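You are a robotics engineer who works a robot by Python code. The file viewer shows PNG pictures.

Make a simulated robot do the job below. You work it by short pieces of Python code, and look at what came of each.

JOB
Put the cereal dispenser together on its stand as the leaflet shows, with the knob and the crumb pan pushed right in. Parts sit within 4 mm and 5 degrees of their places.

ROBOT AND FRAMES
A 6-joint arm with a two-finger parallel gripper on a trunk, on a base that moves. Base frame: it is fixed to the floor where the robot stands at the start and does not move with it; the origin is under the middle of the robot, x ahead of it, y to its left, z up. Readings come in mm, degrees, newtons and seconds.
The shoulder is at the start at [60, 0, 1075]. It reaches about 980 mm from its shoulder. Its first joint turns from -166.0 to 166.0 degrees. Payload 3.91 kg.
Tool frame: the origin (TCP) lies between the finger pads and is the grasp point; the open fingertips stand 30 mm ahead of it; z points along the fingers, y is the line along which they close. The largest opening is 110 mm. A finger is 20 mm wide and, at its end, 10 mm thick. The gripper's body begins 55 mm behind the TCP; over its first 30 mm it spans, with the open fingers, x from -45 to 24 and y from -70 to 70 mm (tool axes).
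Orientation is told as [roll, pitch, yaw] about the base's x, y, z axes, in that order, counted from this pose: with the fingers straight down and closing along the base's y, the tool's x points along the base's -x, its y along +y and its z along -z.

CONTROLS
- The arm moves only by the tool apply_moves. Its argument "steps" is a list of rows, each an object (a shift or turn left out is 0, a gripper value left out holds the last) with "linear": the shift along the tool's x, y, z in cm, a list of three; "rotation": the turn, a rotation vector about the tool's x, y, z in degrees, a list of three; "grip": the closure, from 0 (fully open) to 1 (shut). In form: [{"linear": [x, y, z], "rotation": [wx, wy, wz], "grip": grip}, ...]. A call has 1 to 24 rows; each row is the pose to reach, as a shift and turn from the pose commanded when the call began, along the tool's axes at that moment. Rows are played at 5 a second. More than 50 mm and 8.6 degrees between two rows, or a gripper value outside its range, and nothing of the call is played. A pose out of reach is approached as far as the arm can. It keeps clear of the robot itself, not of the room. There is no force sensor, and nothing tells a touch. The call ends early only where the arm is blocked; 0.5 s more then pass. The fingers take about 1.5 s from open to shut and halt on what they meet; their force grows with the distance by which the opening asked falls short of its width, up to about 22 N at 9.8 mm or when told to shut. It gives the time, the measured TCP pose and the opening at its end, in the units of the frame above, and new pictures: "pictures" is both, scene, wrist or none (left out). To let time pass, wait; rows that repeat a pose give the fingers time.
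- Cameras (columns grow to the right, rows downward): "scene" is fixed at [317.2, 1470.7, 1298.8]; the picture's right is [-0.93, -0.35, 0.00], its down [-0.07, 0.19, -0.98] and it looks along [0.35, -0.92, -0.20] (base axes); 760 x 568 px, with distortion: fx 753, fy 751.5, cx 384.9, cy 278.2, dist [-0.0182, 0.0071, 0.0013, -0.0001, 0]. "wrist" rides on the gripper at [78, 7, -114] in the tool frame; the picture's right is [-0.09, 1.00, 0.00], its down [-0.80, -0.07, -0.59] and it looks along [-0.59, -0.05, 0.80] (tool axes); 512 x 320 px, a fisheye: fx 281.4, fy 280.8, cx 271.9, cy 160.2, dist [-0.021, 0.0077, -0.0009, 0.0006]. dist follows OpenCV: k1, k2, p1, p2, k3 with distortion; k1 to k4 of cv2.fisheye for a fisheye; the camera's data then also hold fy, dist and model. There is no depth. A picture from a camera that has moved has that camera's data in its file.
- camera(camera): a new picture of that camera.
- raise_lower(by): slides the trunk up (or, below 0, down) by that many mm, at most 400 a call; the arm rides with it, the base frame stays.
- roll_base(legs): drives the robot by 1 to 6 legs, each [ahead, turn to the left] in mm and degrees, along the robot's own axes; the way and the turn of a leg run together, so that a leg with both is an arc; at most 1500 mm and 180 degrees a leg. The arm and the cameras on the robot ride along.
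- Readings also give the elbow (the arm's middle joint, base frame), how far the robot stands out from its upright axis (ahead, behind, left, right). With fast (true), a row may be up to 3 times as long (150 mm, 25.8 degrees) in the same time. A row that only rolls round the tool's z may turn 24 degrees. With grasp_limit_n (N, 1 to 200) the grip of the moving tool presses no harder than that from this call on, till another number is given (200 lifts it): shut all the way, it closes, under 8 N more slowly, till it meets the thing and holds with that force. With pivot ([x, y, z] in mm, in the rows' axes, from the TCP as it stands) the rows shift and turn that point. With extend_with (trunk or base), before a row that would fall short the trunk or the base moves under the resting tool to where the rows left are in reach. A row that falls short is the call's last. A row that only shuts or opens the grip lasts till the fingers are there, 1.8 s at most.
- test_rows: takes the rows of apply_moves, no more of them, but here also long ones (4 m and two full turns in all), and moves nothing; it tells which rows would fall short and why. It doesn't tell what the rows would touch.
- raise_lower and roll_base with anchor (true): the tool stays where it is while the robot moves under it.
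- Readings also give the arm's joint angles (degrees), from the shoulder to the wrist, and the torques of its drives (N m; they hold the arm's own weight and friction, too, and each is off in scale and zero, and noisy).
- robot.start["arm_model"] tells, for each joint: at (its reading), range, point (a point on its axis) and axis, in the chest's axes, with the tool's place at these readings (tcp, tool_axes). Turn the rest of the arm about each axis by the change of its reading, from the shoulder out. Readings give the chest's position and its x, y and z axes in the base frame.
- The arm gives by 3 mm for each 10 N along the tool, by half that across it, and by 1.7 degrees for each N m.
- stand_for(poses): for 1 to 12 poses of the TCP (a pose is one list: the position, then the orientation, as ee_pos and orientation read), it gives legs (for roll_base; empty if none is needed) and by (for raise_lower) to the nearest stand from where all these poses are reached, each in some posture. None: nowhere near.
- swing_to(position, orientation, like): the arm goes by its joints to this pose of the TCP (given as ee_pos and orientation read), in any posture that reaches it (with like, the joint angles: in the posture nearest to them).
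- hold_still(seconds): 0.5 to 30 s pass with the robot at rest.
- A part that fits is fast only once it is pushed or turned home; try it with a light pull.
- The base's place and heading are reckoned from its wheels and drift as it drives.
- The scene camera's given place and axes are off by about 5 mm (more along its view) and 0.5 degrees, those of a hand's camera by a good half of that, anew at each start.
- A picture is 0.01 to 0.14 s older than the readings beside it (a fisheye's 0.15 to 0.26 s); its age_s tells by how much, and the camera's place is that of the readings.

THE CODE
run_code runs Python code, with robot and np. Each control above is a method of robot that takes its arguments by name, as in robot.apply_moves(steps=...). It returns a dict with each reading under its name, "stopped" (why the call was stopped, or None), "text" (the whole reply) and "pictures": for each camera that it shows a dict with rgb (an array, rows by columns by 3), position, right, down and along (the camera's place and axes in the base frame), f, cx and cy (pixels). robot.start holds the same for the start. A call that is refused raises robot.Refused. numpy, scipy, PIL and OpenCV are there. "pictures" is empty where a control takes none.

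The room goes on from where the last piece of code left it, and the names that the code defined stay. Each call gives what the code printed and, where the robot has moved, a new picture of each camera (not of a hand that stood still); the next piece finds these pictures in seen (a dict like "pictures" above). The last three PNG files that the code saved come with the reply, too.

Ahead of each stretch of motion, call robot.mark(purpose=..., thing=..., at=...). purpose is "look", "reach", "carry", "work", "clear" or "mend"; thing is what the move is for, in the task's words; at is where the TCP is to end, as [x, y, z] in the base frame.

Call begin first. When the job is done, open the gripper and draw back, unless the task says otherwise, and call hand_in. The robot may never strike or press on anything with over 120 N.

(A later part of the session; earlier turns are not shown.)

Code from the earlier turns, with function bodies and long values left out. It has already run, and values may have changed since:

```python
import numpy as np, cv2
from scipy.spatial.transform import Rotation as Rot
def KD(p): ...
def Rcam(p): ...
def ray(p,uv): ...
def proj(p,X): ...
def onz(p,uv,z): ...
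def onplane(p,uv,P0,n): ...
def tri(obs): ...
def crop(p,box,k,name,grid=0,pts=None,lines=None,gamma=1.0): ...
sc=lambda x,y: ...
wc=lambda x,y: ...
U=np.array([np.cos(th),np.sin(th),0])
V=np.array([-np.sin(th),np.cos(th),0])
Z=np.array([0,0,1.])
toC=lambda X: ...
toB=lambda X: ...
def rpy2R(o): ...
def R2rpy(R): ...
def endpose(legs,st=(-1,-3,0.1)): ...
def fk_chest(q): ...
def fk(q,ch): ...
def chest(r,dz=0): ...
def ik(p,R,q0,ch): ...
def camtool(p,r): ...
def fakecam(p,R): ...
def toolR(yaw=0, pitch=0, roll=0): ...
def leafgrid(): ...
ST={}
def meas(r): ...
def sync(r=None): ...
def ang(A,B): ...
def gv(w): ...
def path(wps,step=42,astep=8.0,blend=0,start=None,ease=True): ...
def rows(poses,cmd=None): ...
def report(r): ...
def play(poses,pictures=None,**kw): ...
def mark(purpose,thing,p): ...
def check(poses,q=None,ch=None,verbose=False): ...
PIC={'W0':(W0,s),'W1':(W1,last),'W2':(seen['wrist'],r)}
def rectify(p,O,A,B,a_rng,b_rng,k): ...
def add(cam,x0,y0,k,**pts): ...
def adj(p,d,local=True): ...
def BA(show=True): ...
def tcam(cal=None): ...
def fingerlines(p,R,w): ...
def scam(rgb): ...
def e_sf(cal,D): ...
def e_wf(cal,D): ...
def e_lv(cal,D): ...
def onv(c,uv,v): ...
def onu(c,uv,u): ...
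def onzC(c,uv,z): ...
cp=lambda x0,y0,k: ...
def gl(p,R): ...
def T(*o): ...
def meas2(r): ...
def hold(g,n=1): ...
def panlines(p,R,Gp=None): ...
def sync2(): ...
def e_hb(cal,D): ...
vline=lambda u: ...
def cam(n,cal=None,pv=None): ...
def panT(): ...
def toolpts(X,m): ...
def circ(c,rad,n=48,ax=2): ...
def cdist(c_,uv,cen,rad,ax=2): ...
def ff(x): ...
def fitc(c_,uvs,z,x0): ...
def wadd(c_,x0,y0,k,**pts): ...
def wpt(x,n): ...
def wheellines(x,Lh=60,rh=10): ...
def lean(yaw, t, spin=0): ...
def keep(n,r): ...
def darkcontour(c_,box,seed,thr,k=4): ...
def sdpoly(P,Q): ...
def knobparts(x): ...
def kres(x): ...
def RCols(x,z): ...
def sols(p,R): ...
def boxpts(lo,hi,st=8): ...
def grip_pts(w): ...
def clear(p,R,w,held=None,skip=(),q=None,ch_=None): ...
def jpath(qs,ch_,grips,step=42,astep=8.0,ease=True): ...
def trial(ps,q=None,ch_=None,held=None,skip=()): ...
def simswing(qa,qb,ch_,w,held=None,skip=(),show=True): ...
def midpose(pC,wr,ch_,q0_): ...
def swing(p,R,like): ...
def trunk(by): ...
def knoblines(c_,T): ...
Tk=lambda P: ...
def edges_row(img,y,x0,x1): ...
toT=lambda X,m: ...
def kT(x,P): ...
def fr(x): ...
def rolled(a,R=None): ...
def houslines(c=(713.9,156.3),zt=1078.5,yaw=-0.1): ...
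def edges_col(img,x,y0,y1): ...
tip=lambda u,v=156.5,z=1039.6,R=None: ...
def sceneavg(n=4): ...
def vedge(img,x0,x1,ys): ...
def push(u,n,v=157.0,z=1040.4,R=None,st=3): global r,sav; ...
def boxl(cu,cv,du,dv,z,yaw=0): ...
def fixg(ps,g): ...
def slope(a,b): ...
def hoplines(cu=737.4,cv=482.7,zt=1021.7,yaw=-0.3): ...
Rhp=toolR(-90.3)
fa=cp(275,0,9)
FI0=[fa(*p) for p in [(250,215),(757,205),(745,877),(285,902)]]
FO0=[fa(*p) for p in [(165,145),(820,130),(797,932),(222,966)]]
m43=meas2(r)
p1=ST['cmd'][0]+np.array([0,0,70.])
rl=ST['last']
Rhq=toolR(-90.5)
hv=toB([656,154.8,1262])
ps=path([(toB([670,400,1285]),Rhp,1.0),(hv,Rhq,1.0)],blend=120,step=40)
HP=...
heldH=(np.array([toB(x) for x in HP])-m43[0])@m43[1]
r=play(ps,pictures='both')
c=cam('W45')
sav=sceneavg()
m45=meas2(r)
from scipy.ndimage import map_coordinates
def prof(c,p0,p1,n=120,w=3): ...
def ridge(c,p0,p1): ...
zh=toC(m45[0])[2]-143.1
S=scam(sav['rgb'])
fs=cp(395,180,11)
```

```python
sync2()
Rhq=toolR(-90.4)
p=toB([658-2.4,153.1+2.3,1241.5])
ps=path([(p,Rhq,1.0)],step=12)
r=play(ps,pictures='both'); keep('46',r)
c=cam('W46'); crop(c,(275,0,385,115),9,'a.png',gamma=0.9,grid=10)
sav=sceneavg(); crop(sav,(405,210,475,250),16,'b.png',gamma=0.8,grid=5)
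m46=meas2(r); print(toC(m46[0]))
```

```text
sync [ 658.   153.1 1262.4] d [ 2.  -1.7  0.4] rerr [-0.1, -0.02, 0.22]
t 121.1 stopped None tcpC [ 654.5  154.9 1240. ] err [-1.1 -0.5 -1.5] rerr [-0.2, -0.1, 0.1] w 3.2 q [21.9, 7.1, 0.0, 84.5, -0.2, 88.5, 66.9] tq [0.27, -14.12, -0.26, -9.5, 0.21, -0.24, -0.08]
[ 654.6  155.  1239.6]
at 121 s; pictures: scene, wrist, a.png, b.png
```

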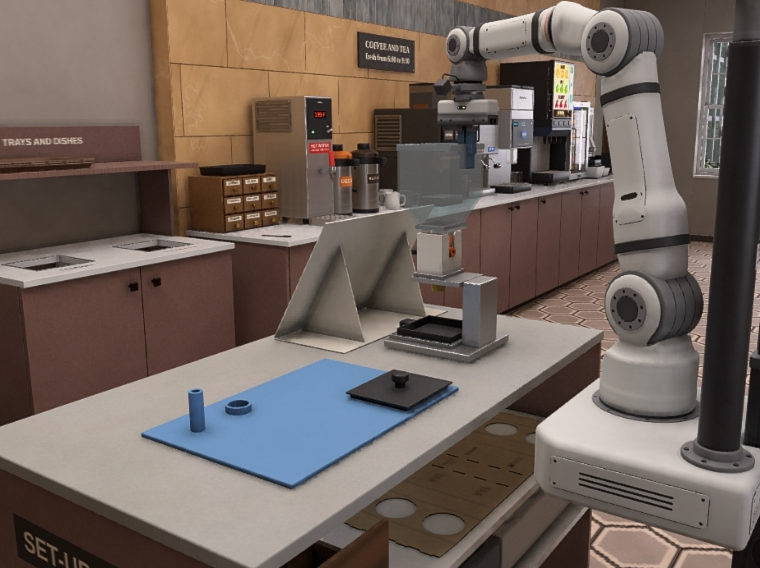

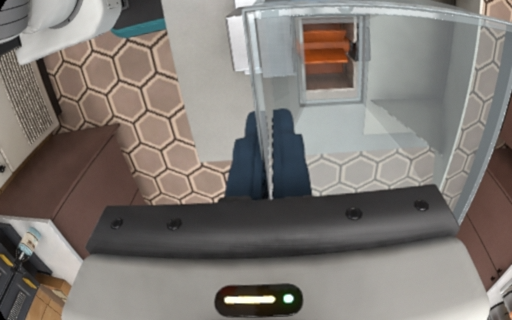

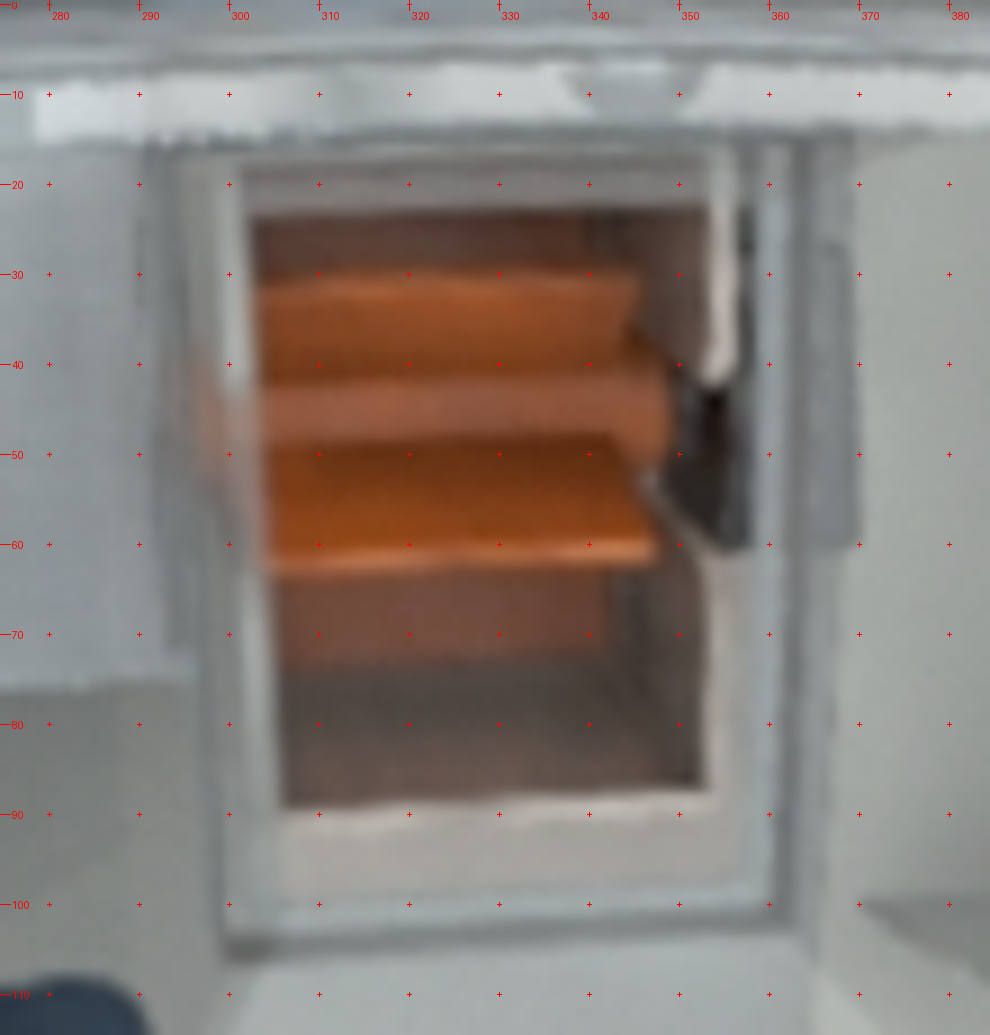

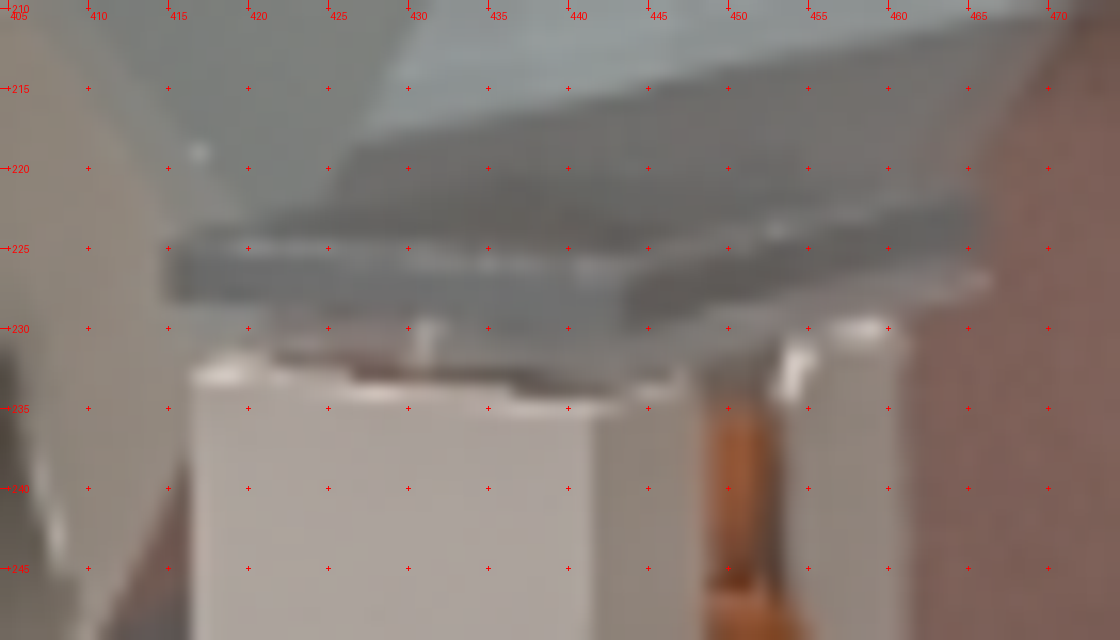

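```python
def edge(c,p0,p1,w=3,ch=None):
    g=c['rgb'].astype(float); g=g.mean(2) if ch is None else g@np.array(ch)
    p0=np.array(p0,float);p1=np.array(p1,float); t=np.linspace(0,1,161); d=(p1-p0)/np.linalg.norm(p1-p0); nrm=np.array([-d[1],d[0]])
    P=p0+t[:,None]*(p1-p0); v=np.mean([map_coordinates(g,[(P+o*nrm)[:,1],(P+o*nrm)[:,0]],order=3) for o in np.linspace(-w/2,w/2,5)],0)
    dv=np.abs(np.gradient(v)); i=dv.argmax(); w_=np.clip(dv-dv[i]*0.5,0,None); 
    j0=i
    while j0>0 and w_[j0]>0: j0-=1
    j1=i
    while j1<160 and w_[j1]>0: j1+=1
    return (P[j0:j1]*w_[j0:j1,None]).sum(0)/w_[j0:j1].sum()
zh=toC(m46[0])[2]-143.1
print('cam',toC(c['position']))
print('hopper inner',np.mean([onzC(c,p,zh) for p in FI0],0),'outer',np.mean([onzC(c,p,zh) for p in FO0],0))
zt=1079
print('front inner',[np.round(onzC(c,edge(c,(350,y),(355,y)),zt)[:2],1).tolist() for y in [26,34,68,76,83]])
print('right inner',[np.round(onzC(c,edge(c,(x,85),(x,92)),zt)[:2],1).tolist() for x in [310,320,330,340,348]])
print('rear inner',[np.round(onzC(c,edge(c,(299.5,y),(303.5,y),w=1),zt)[:2],1).tolist() for y in [19.5,20.5]])
print('left inner',[np.round(onzC(c,edge(c,(x,15.5),(x,20)),zt)[:2],1).tolist() for x in [310,320,330,340,348]])
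S=scam(sav['rgb'])
e=[edge(S,(412,226.5),(418,226.5),w=2),edge(S,(441,228),(446,228),w=2),edge(S,(463,223.5),(469,223.5),w=2,ch=[1,-1,0]),edge(S,(413,245),(420,245)),edge(S,(438,240),(445,240)),edge(S,(458,238),(465,238)),edge(S,(458,238),(465,238),ch=[1,-1,0]),edge(S,(413,245),(420,245),ch=[1,-1,0])]
print(np.round(e,2).tolist())
for nm,P in [('band',[(714+33,156.3+46,1093),(714-33,156.3+46,1093),(714-33,156.3-46,1093)]),('hous',[(714+28.75,156.3+41.75,1058),(714-28.75,156.3+41.75,1068),(714-28.75,156.3-41.75,1063)])]:
    print(nm,np.round(proj(S,np.array([toB(x) for x in P])),2).tolist())
print('px per mm u,v',proj(S,toB([715,156,1090]))-proj(S,toB([714,156,1090])),np.round(proj(S,toB([724,156,1090]))-proj(S,toB([714,156,1090])),2).tolist(),np.round(proj(S,toB([714,166,1090]))-proj(S,toB([714,156,1090])),2).tolist())
```

```text
cam [ 663.1  235.7 1353.2]
hopper inner [ 712.1  156.1 1096.5] outer [ 711.6  156.5 1096.5]
front inner [[738.0, 188.1], [738.0, 179.7], [737.9, 143.0], [737.7, 134.0], [737.9, 126.0]]
right inner [[691.6, 120.9], [702.3, 121.2], [713.0, 121.0], [723.9, 120.7], [732.7, 121.1]]
rear inner [[686.7, 196.1], [686.6, 195.1]]
left inner [[695.3, 197.7], [704.9, 197.9], [714.7, 197.8], [724.6, 197.7], [732.6, 195.6]]
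[[414.75, 226.5], [443.51, 228.0], [465.81, 223.5], [416.49, 245.0], [441.49, 240.0], [460.8, 238.0], [461.23, 238.0], [416.45, 245.0]]
band [[414.11, 226.09], [442.51, 228.46], [464.45, 223.37]]
hous [[416.92, 243.04], [441.57, 240.49], [461.43, 237.73]]
px per mm u,v [[-0.4 -0. ]] [[-4.22, -0.35]] [[-2.44, 0.55]]
at 121 s; pictures: none, as the robot has not moved
```

```python
c5=cam('W45')
print('W45 right inner',[np.round(onzC(c5,edge(c5,(x,78),(x,84)),1079)[:2],1).tolist() for x in [310,320,330,340]],'front',[np.round(onzC(c5,edge(c5,(342,y),(346.5,y)),1079)[:2],1).tolist() for y in [26,68,76]])
zr=toC(m46[0])[2]+17.1
c3=cam('W43')
for cc_,z_ in [(c3,1021.7),(c,zr)]:
    print('rim inner left wall',[np.round(onzC(cc_,edge(cc_,(x,11),(x,18)),z_)[:2],1).tolist() for x in [283,290,370,380]])
crop(c,(235,0,512,230),4,'a.png',gamma=0.9,grid=10,lines=[np.array(l) for l in boxl(711.9,156.3,118.7,141.7,zr,0)+boxl(711.9,156.3,66,92,zh,0)+boxl(712.25,159.4,51.5,77.5,1079,0)])
for n in ['W43','W44','W45','W46']:
    m=meas2(PIC[n][1]); print(n,np.round(np.degrees(toC(Rot.from_matrix(m[1]@toolR(-90).T).as_rotvec())),2).tolist(), np.round(toC(cam(n)['along']),4).tolist())
```

```text
W45 right inner [[697.7, 118.5], [709.1, 118.5], [720.6, 118.3], [732.3, 118.2]] front [[738.3, 182.4], [738.0, 133.8], [738.4, 124.1]]
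rim inner left wall [[689.9, 551.6], [692.3, 551.5], [720.1, 551.4], [723.9, 551.5]]
rim inner left wall [[665.4, 223.9], [667.8, 223.6], [695.5, 223.7], [699.3, 223.7]]
W43 [0.01, -0.0, -0.27] [-0.0564, -0.5922, -0.8038]
W44 [-0.03, 0.14, -0.19] [-0.0594, -0.5947, -0.8017]
W45 [-0.1, -0.02, -0.28] [-0.0589, -0.5938, -0.8024]
W46 [-0.11, -0.02, -0.28] [-0.0587, -0.5942, -0.8021]
at 121 s; pictures: a.png
```

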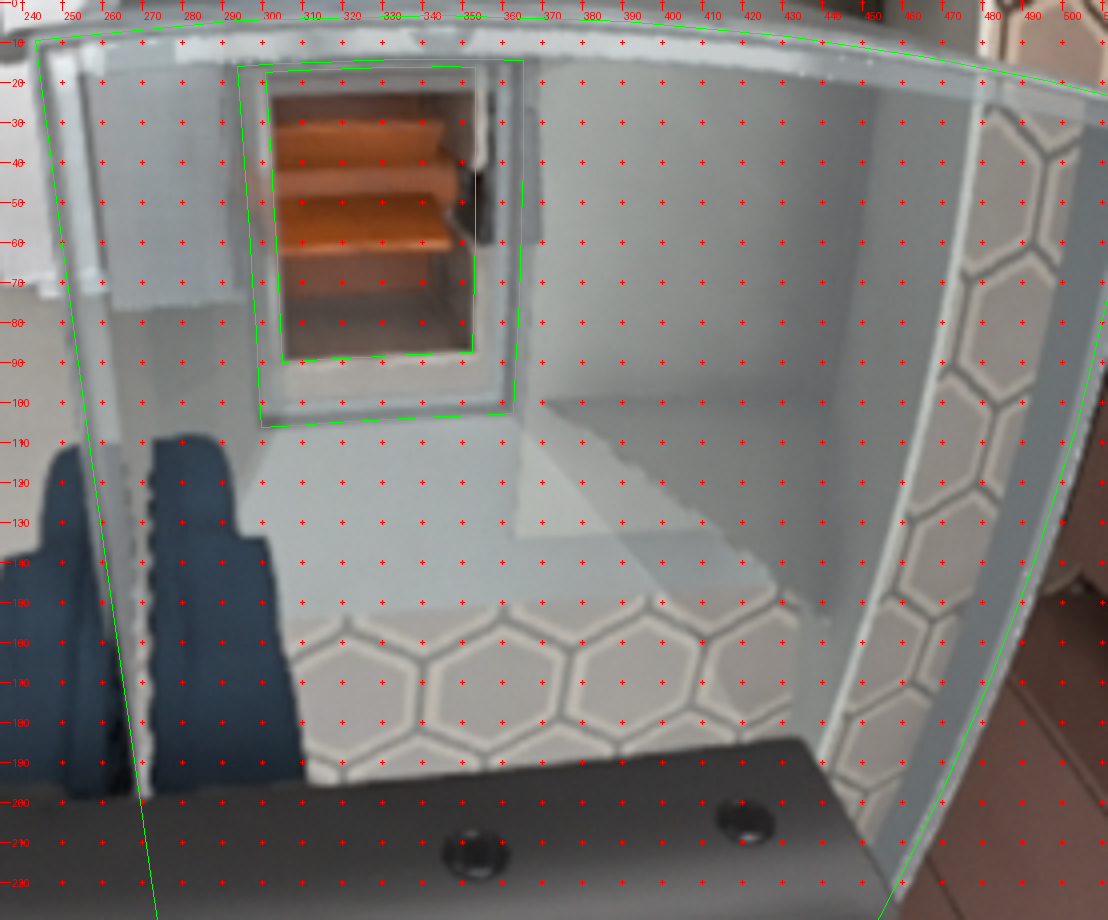

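```python
def hopcheck(n,r):
    global c,sav,S
    keep(n,r); c=cam('W'+n); m=meas2(r); zh=toC(m[0])[2]-143.1; zt=1079
    hc_=(np.mean([onzC(c,p,zh) for p in FI0],0)+np.mean([onzC(c,p,zh) for p in FO0],0))/2
    print('tcp',toC(m[0]),'hopper foot',hc_)
    crop(c,(275,0,385,115),9,'a.png',gamma=0.9,grid=10)
    sav=sceneavg(); S=scam(sav['rgb']); crop(sav,(405,210,475,250),16,'b.png',gamma=0.8,grid=5)
    return hc_
p=ST['cmd'][0]+0.7*U+3.0*V
r=play([(p,Rhq,1.0)],pictures='both'); hc_=hopcheck('47',r)
print('front inner',[np.round(onzC(c,edge(c,(349,y),(354.5,y)),zt)[:2],1).tolist() for y in [26,34,70,76,83]])
print('right inner',[np.round(onzC(c,edge(c,(x,86),(x,95)),zt)[:2],1).tolist() for x in [310,320,330,340,348]])
e=[edge(S,(411,226.5),(418,226.5),w=2),edge(S,(440,228),(446,228),w=2),edge(S,(462,223.5),(469,223.5),w=2,ch=[1,-1,0])]
print(np.round(np.array(e)[:,0]-[414.11,442.51,464.45]+0.3,2).tolist())
```

```text
t 121.7 stopped None tcpC [ 656.3  159.1 1241. ] err [-0.   0.7 -0.5] rerr [-0.1, 0.2, 0.3] w 3.2 q [21.4, 7.1, 0.0, 84.4, -0.2, 88.6, 67.4] tq [0.95, -14.06, -0.24, -9.77, 0.21, -0.1, -0.11]
tcp [ 655.9  159.3 1241. ] hopper foot [ 713.2  160.5 1097.9]
front inner [[739.8, 192.0], [739.7, 183.6], [739.8, 144.5], [739.8, 137.7], [739.7, 129.6]]
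right inner [[693.0, 121.2], [703.8, 120.7], [714.6, 121.1], [725.6, 121.3], [734.5, 121.1]]
[-0.65, -0.02, -0.11]
at 122 s; pictures: scene, wrist, a.png, b.png
```

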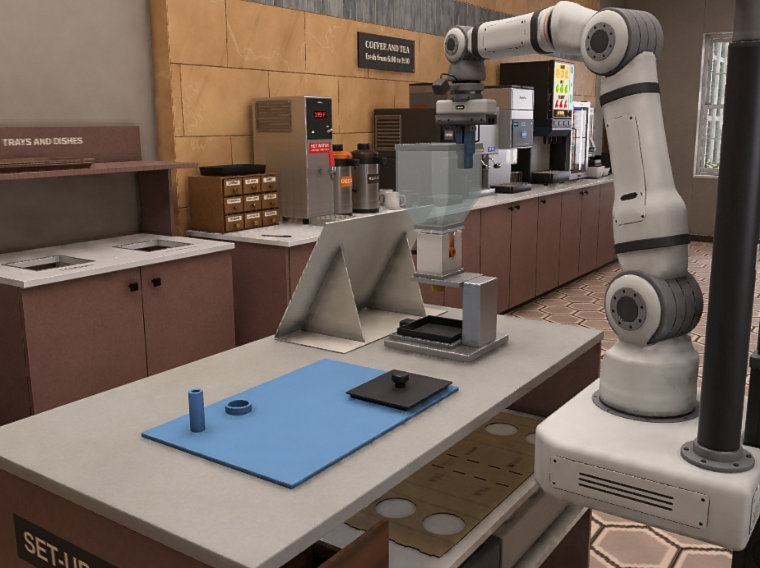

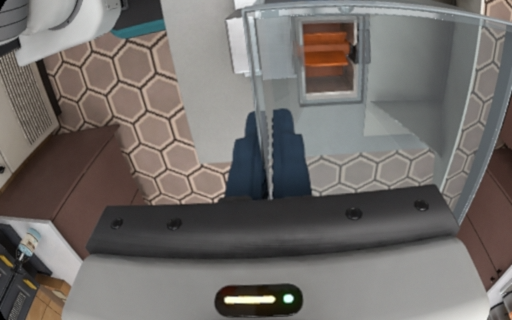

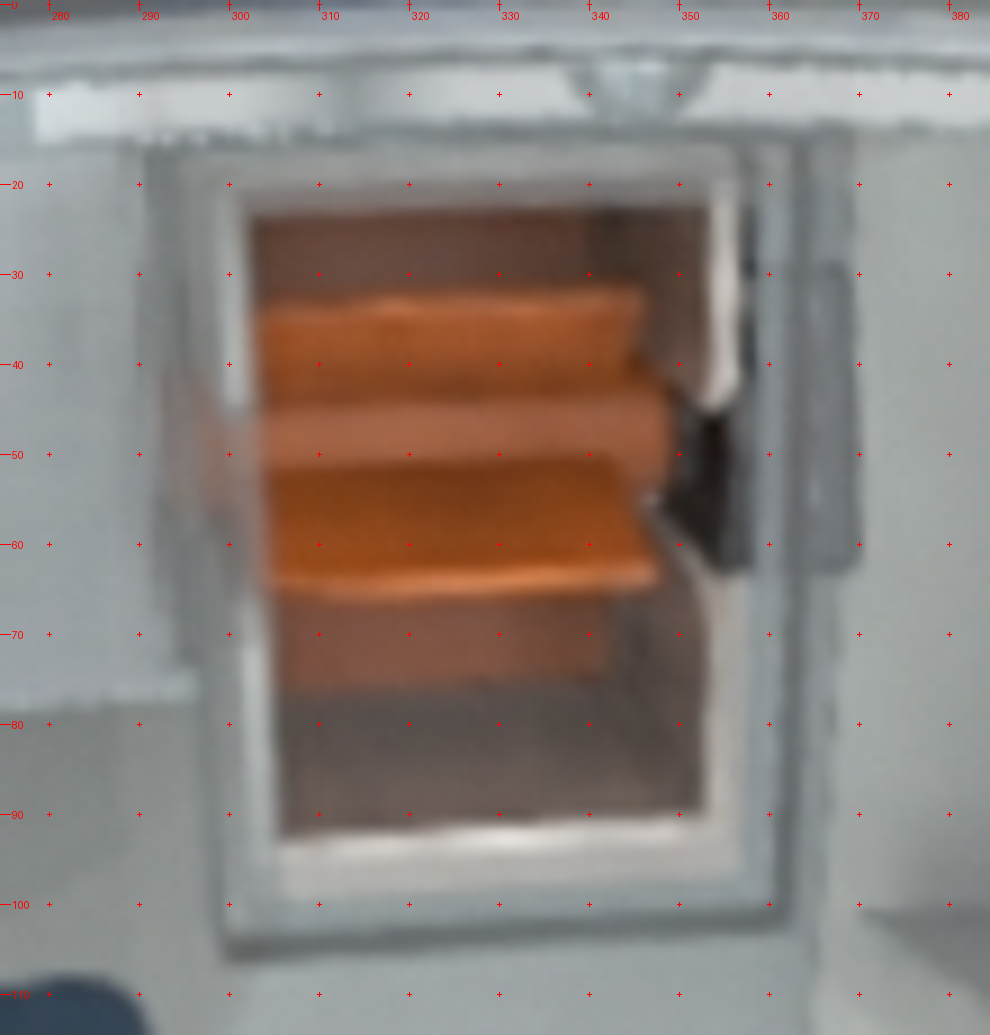

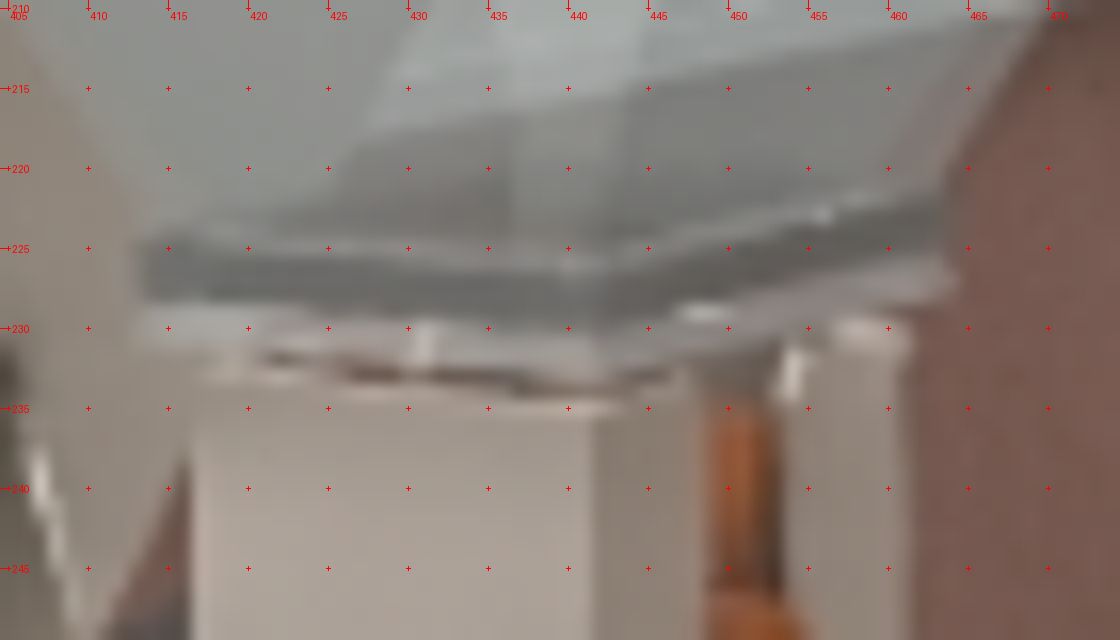

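```python
p=ST['cmd'][0]+0.4*U-0.7*V-7*Z
r=play(path([(p,Rhq,1.0,3.6)],ease=False),pictures='both'); hc_=hopcheck('48',r)
print('front inner',[np.round(onzC(c,edge(c,(351,y),(357,y)),zt)[:2],1).tolist() for y in [26,34,70,76,83]])
print('right inner',[np.round(onzC(c,edge(c,(x,89),(x,97)),zt)[:2],1).tolist() for x in [310,320,330,340,348]])
print('housing rear edge',vedge(sav['rgb'],458,466,[240,245,262]).tolist())
```

```text
t 122.5 stopped None tcpC [ 655.6  157.4 1231.8] err [-1.1 -0.3 -2.7] rerr [-0.1, 0.2, 0.1] w 3.2 q [21.6, 7.1, 0.0, 85.8, -0.2, 87.3, 67.2] tq [0.76, -14.66, -0.22, -9.72, 0.19, -0.28, -0.13]
tcp [ 655.6  156.9 1231.8] hopper foot [ 712.5  158.1 1088.7]
front inner [[737.7, 191.2], [737.6, 183.1], [737.3, 145.3], [737.4, 138.7], [737.7, 130.9]]
right inner [[691.2, 119.3], [701.6, 119.6], [712.2, 119.8], [722.8, 119.3], [731.5, 119.5]]
housing rear edge [460.99, 461.15, 461.16]
at 122 s; pictures: scene, wrist, a.png, b.png
```

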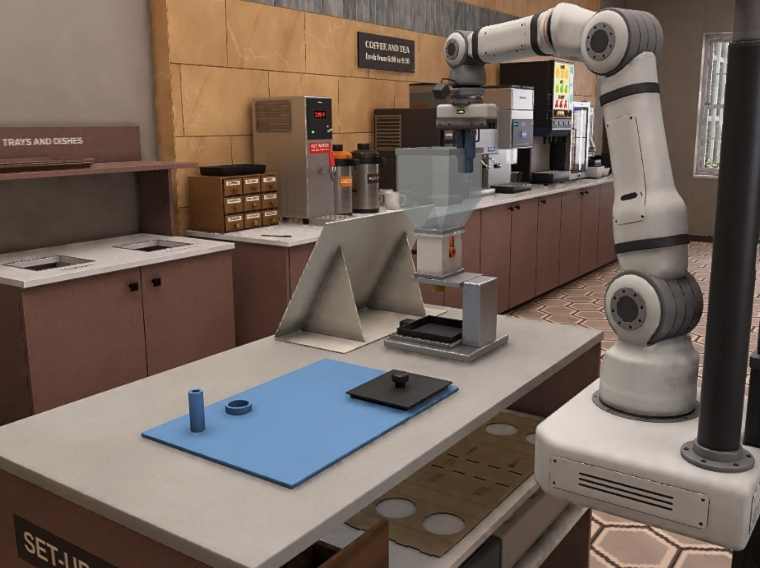

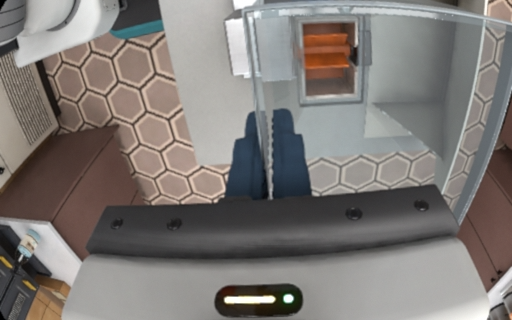

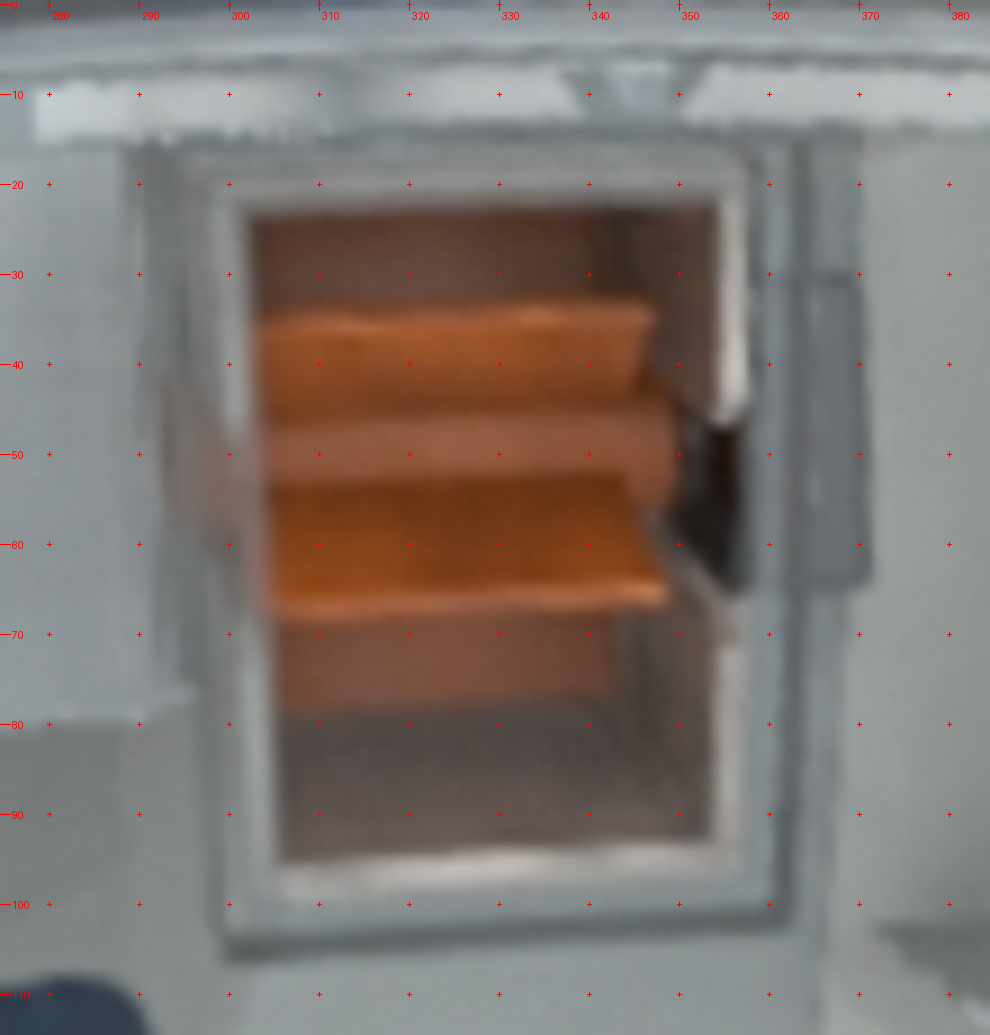

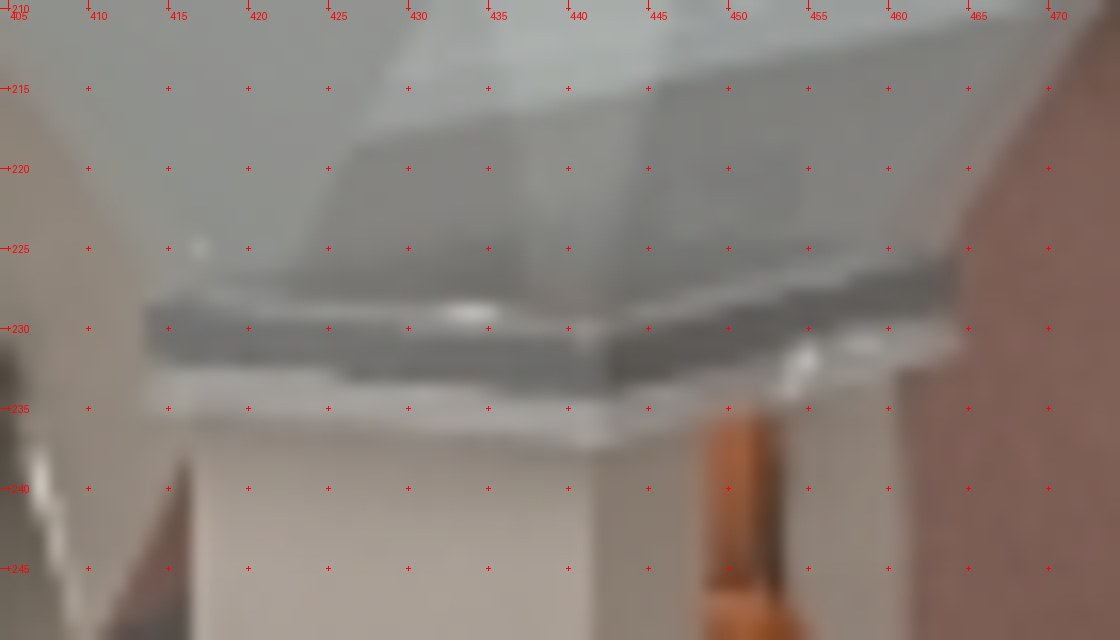

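```python
p=ST['cmd'][0]-4.5*Z
r=play([(p,Rhq,1.0)],pictures='both'); hc_=hopcheck('49',r)
print('front inner',[np.round(onzC(c,edge(c,(351,y),(357,y)),zt)[:2],1).tolist() for y in [26,34,76,83]])
print('right inner',[np.round(onzC(c,edge(c,(x,90),(x,98)),zt)[:2],1).tolist() for x in [310,320,330,340,348]])
print('housing rear edge',vedge(sav['rgb'],458,466,[240,245,262]).tolist())
```

```text
t 122.9 stopped None tcpC [ 657.2  157.1 1230.3] err [ 0.5 -0.6  0.3] rerr [-0.1, 0.2, 0.1] w 3.2 q [21.6, 7.0, 0.0, 86.4, -0.2, 86.7, 67.2] tq [0.59, -14.59, -0.17, -9.76, 0.16, -0.21, -0.13]
tcp [ 655.9  156.7 1229.8] hopper foot [ 713.5  158.1 1086.7]
front inner [[739.0, 191.6], [739.0, 183.5], [738.7, 139.4], [739.0, 131.7]]
right inner [[692.0, 119.9], [702.4, 119.4], [712.8, 119.5], [723.5, 119.7], [732.1, 119.6]]
housing rear edge [461.11, 461.11, 461.1]
at 123 s; pictures: scene, wrist, a.png, b.png
```

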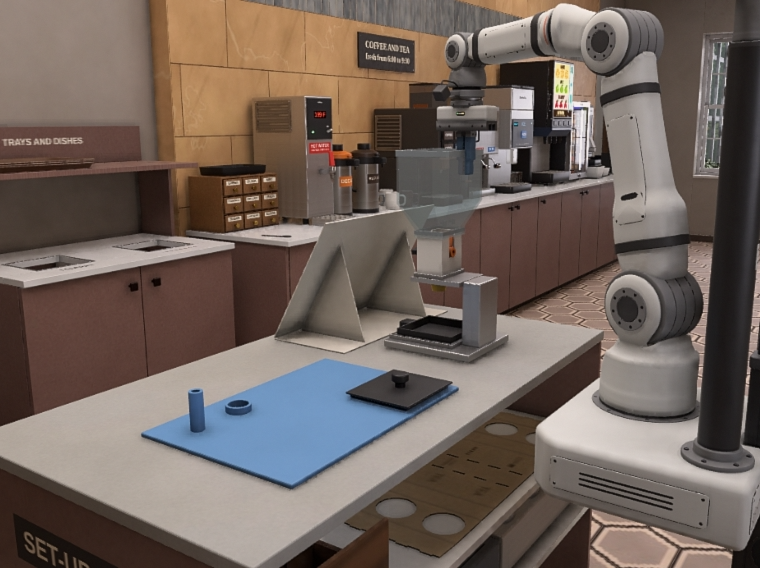

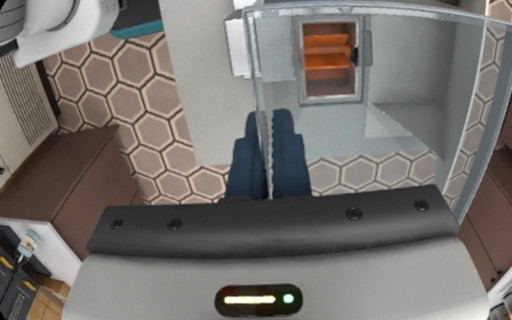

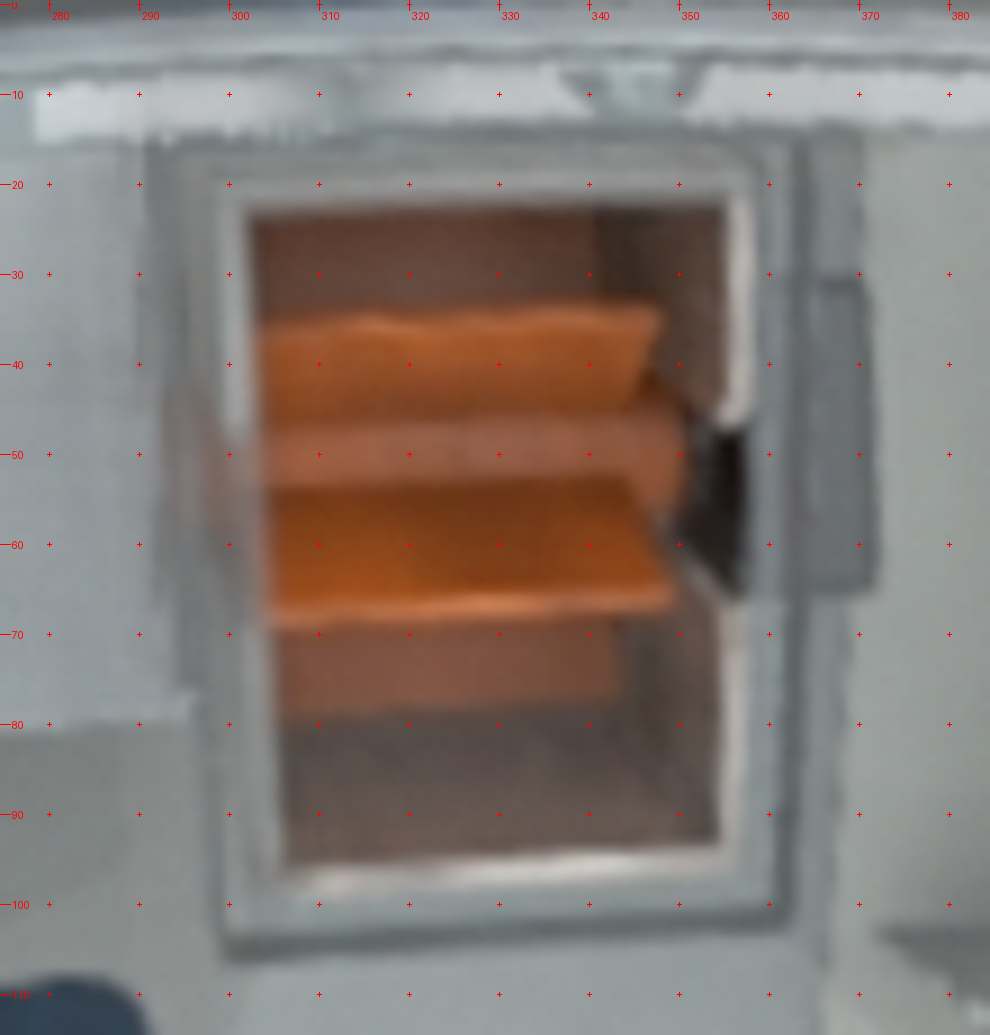

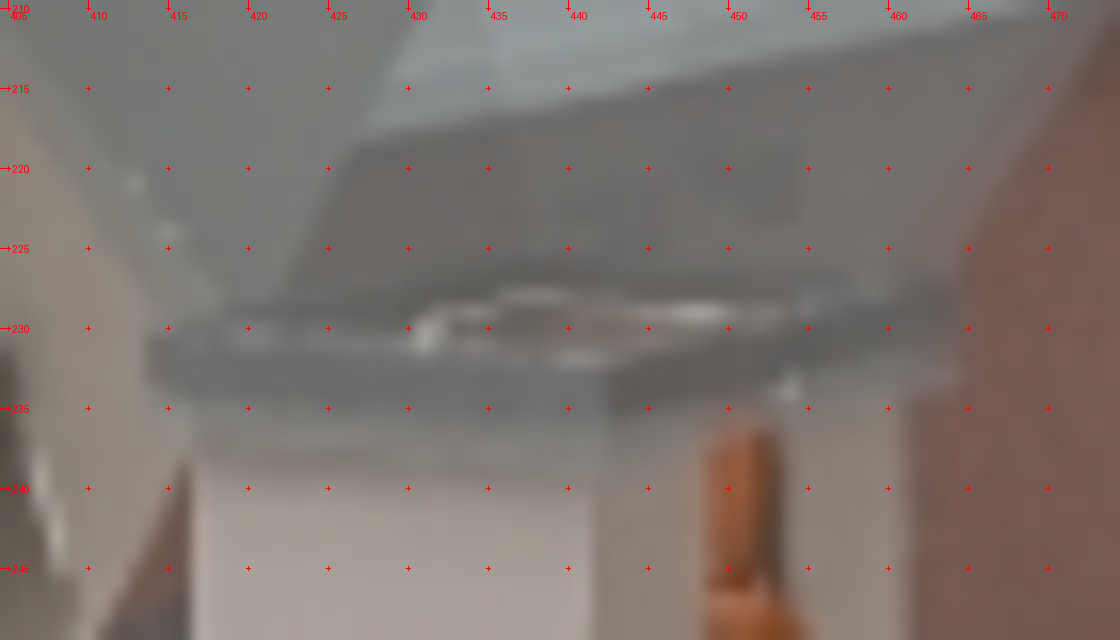

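```python
p=ST['cmd'][0]-5*Z
r=play([(p,Rhq,1.0)],pictures='both'); hc_=hopcheck('50',r)
print('housing rear edge',vedge(sav['rgb'],458,466,[241,245,262]).tolist())
print([robot.camera(camera='wrist')['joint torques'] for i in range(2)] if 'joint torques' in robot.camera(camera='wrist') else '')
```

```text
t 123.5 stopped None tcpC [ 655.4  157.1 1224.4] err [-1.3 -0.6 -0.6] rerr [-0.1, 0.2, 0.2] w 3.2 q [21.5, 6.9, 0.0, 87.4, -0.2, 85.8, 67.3] tq [0.81, -14.47, -0.19, -9.6, 0.19, -0.17, -0.1]
tcp [ 655.1  157.3 1223.3] hopper foot [ 712.5  158.3 1080.2]
housing rear edge [460.88, 461.09, 461.11]
at 124 s; pictures: scene, wrist, a.png, b.png
```

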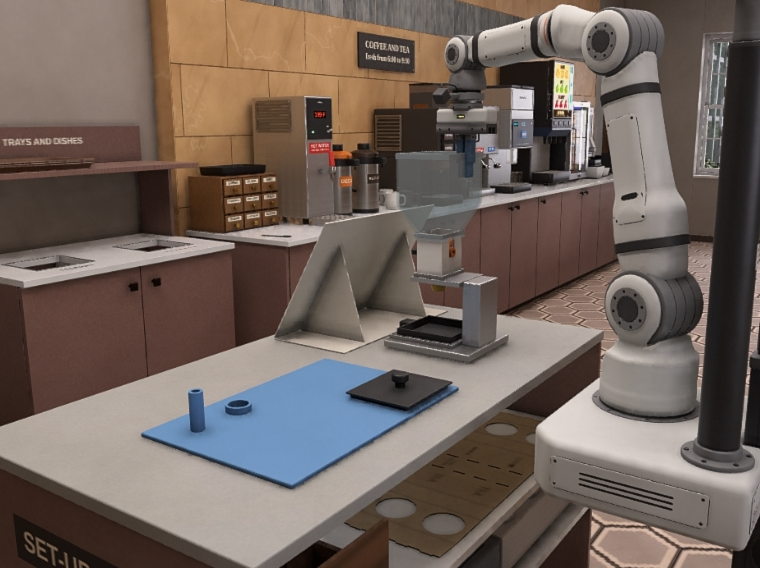

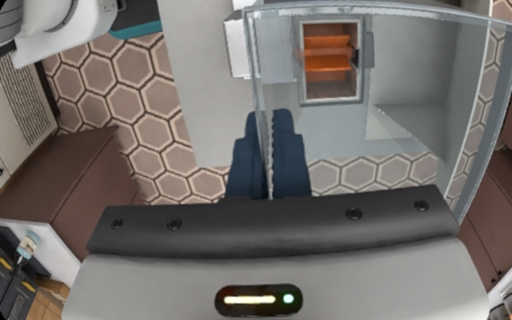

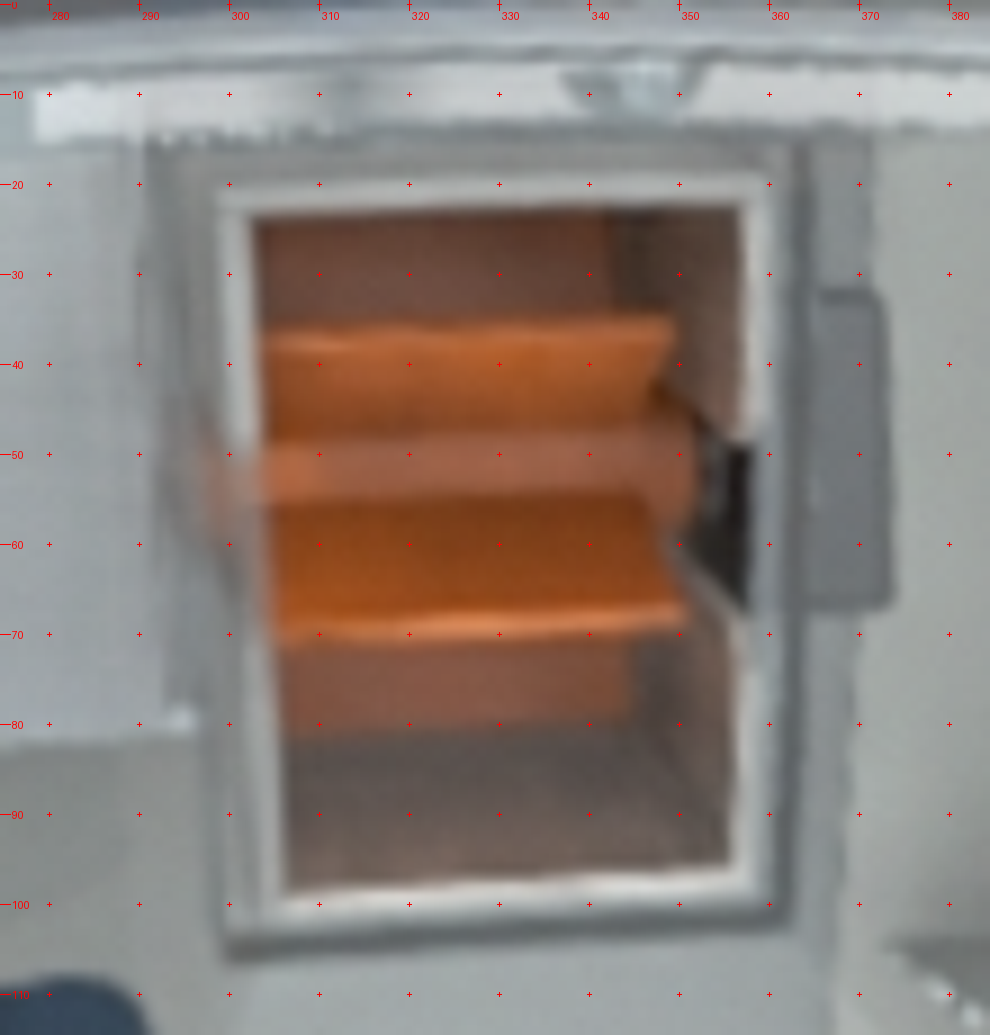

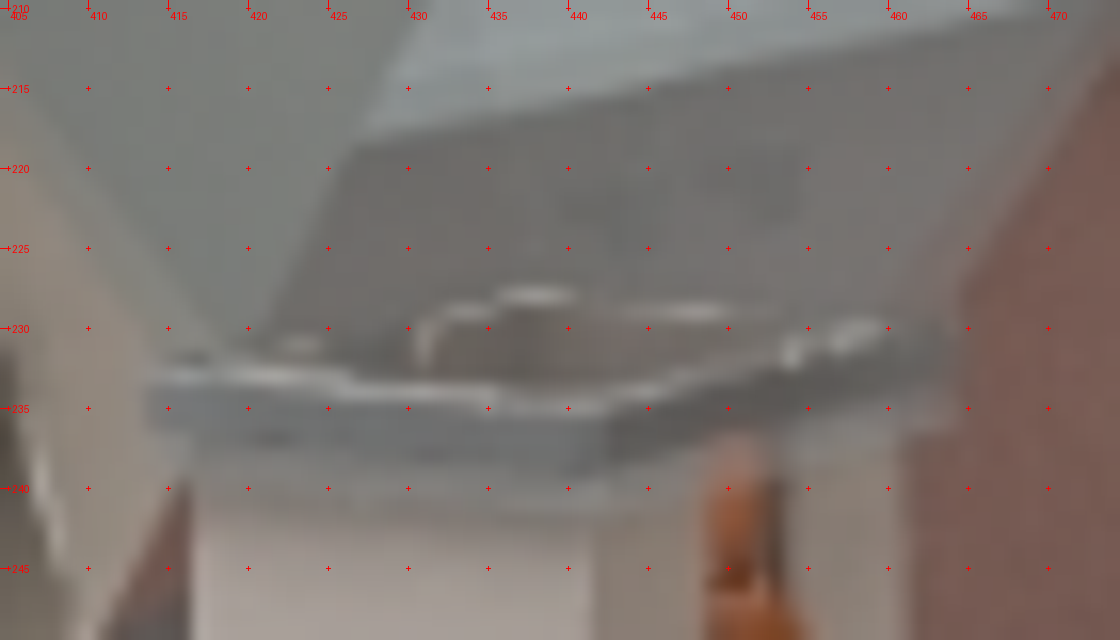

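```python
mark('work','hopper',ST['cmd'][0]-3.5*Z)
p=ST['cmd'][0]-3.5*Z
r=play([(p,Rhq,1.0)],pictures='both'); hc_=hopcheck('51',r)
print('housing rear edge',vedge(sav['rgb'],458,466,[242,245,262]).tolist())
```

```text
t 124.1 stopped None tcpC [ 654.4  156.8 1221.8] err [-2.3 -0.9  0.3] rerr [-0.1, 0.0, 0.1] w 3.2 q [21.6, 6.8, 0.0, 87.6, 0.1, 85.5, 67.2] tq [0.69, -11.57, -0.47, -6.78, 0.22, -0.22, -0.19]
tcp [ 653.9  157.6 1221.8] hopper foot [ 711.8  159.2 1078.7]
housing rear edge [461.13, 461.27, 461.08]
at 124 s; pictures: scene, wrist, a.png, b.png
```

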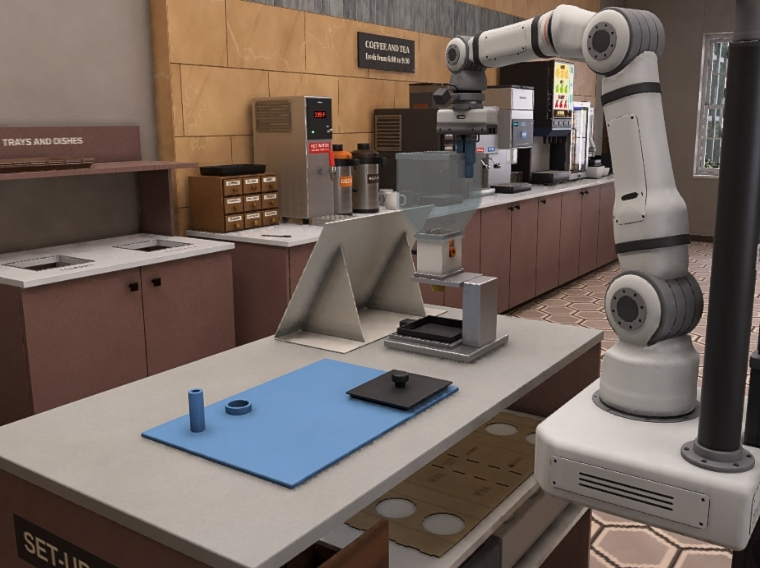

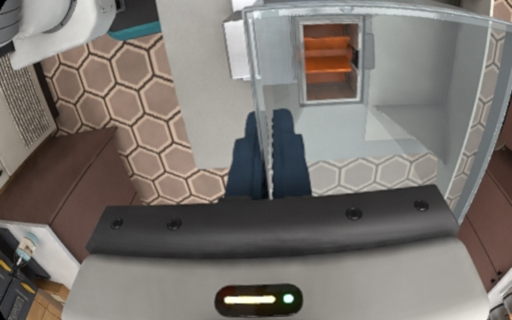

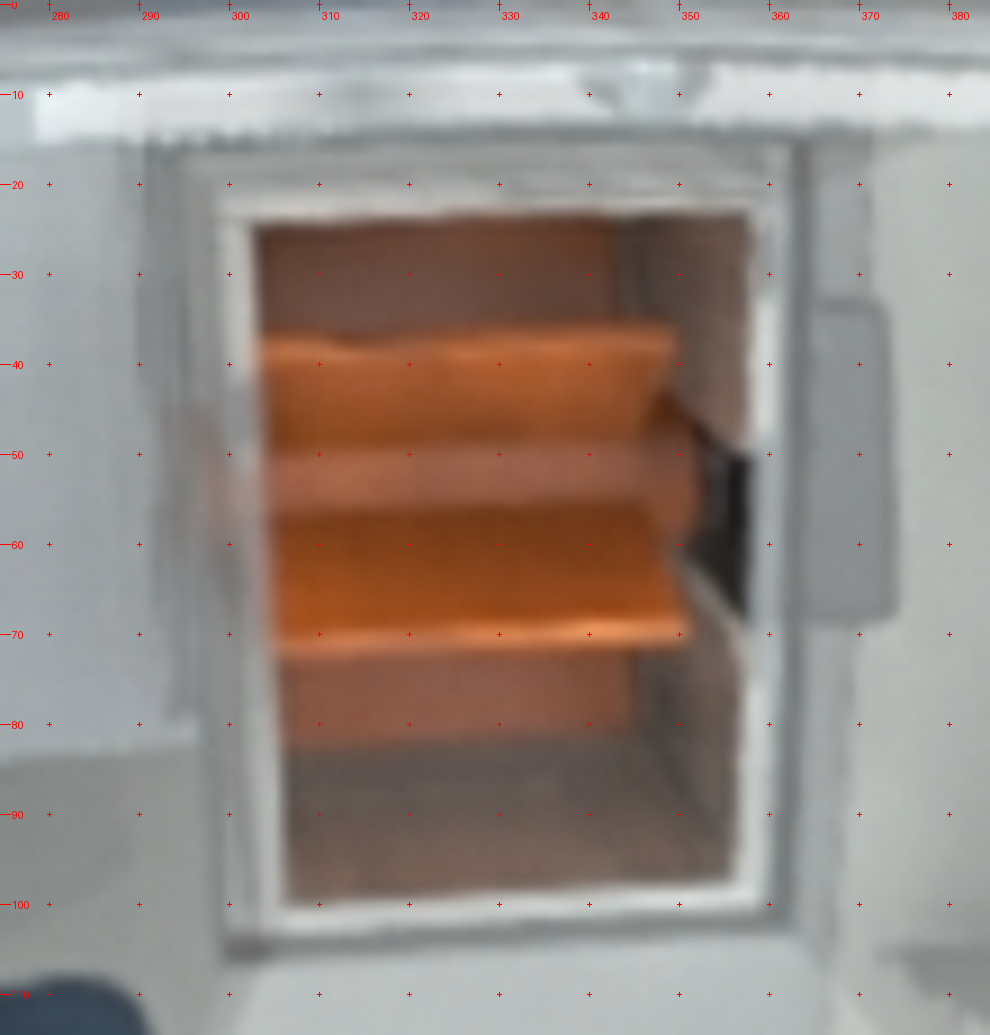

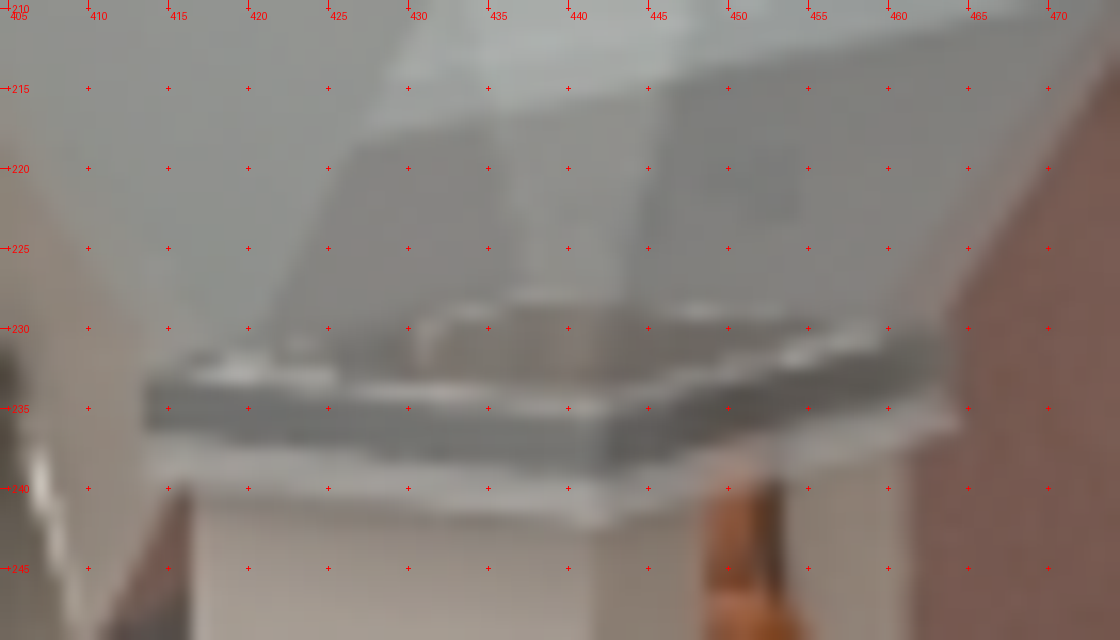

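```python
p0=ST['cmd'][0]
pe=p0+66*Z-1.0*U
mark('clear','hopper',pe)
ps=[(p0+1.0*Z,Rhq,gv(26))]+fixg(path([(pe,Rhq,gv(26))],step=28,start=(p0+1.0*Z,Rhq)),gv(26))
r=play(ps,pictures='both'); keep('52',r); c=cam('W52')
sav=sceneavg(); S=scam(sav['rgb'])
crop(sav,(385,135,505,290),6,'b.png',gamma=0.8,grid=10)
crop(c,(245,0,485,210),5,'a.png',gamma=0.9,grid=10)
Shop=sav
print('housing rear edge',vedge(sav['rgb'],458,466,[242,245,262]).tolist(), toC(meas2(r)[0]))
```

```text
t 126.0 stopped None tcpC [ 655.7  153.9 1285.8] err [-0.  -3.8 -1.7] rerr [-0.1, -0.1, 0.1] w 25.9 q [22.0, 8.1, 0.0, 76.1, 0.1, 95.6, 66.9] tq [0.64, -13.65, -0.45, -8.56, 0.05, 0.05, -0.12]
housing rear edge [460.74, 461.15, 460.96] [ 656.   154.6 1286. ]
at 126 s; pictures: scene, wrist, b.png, a.png
```

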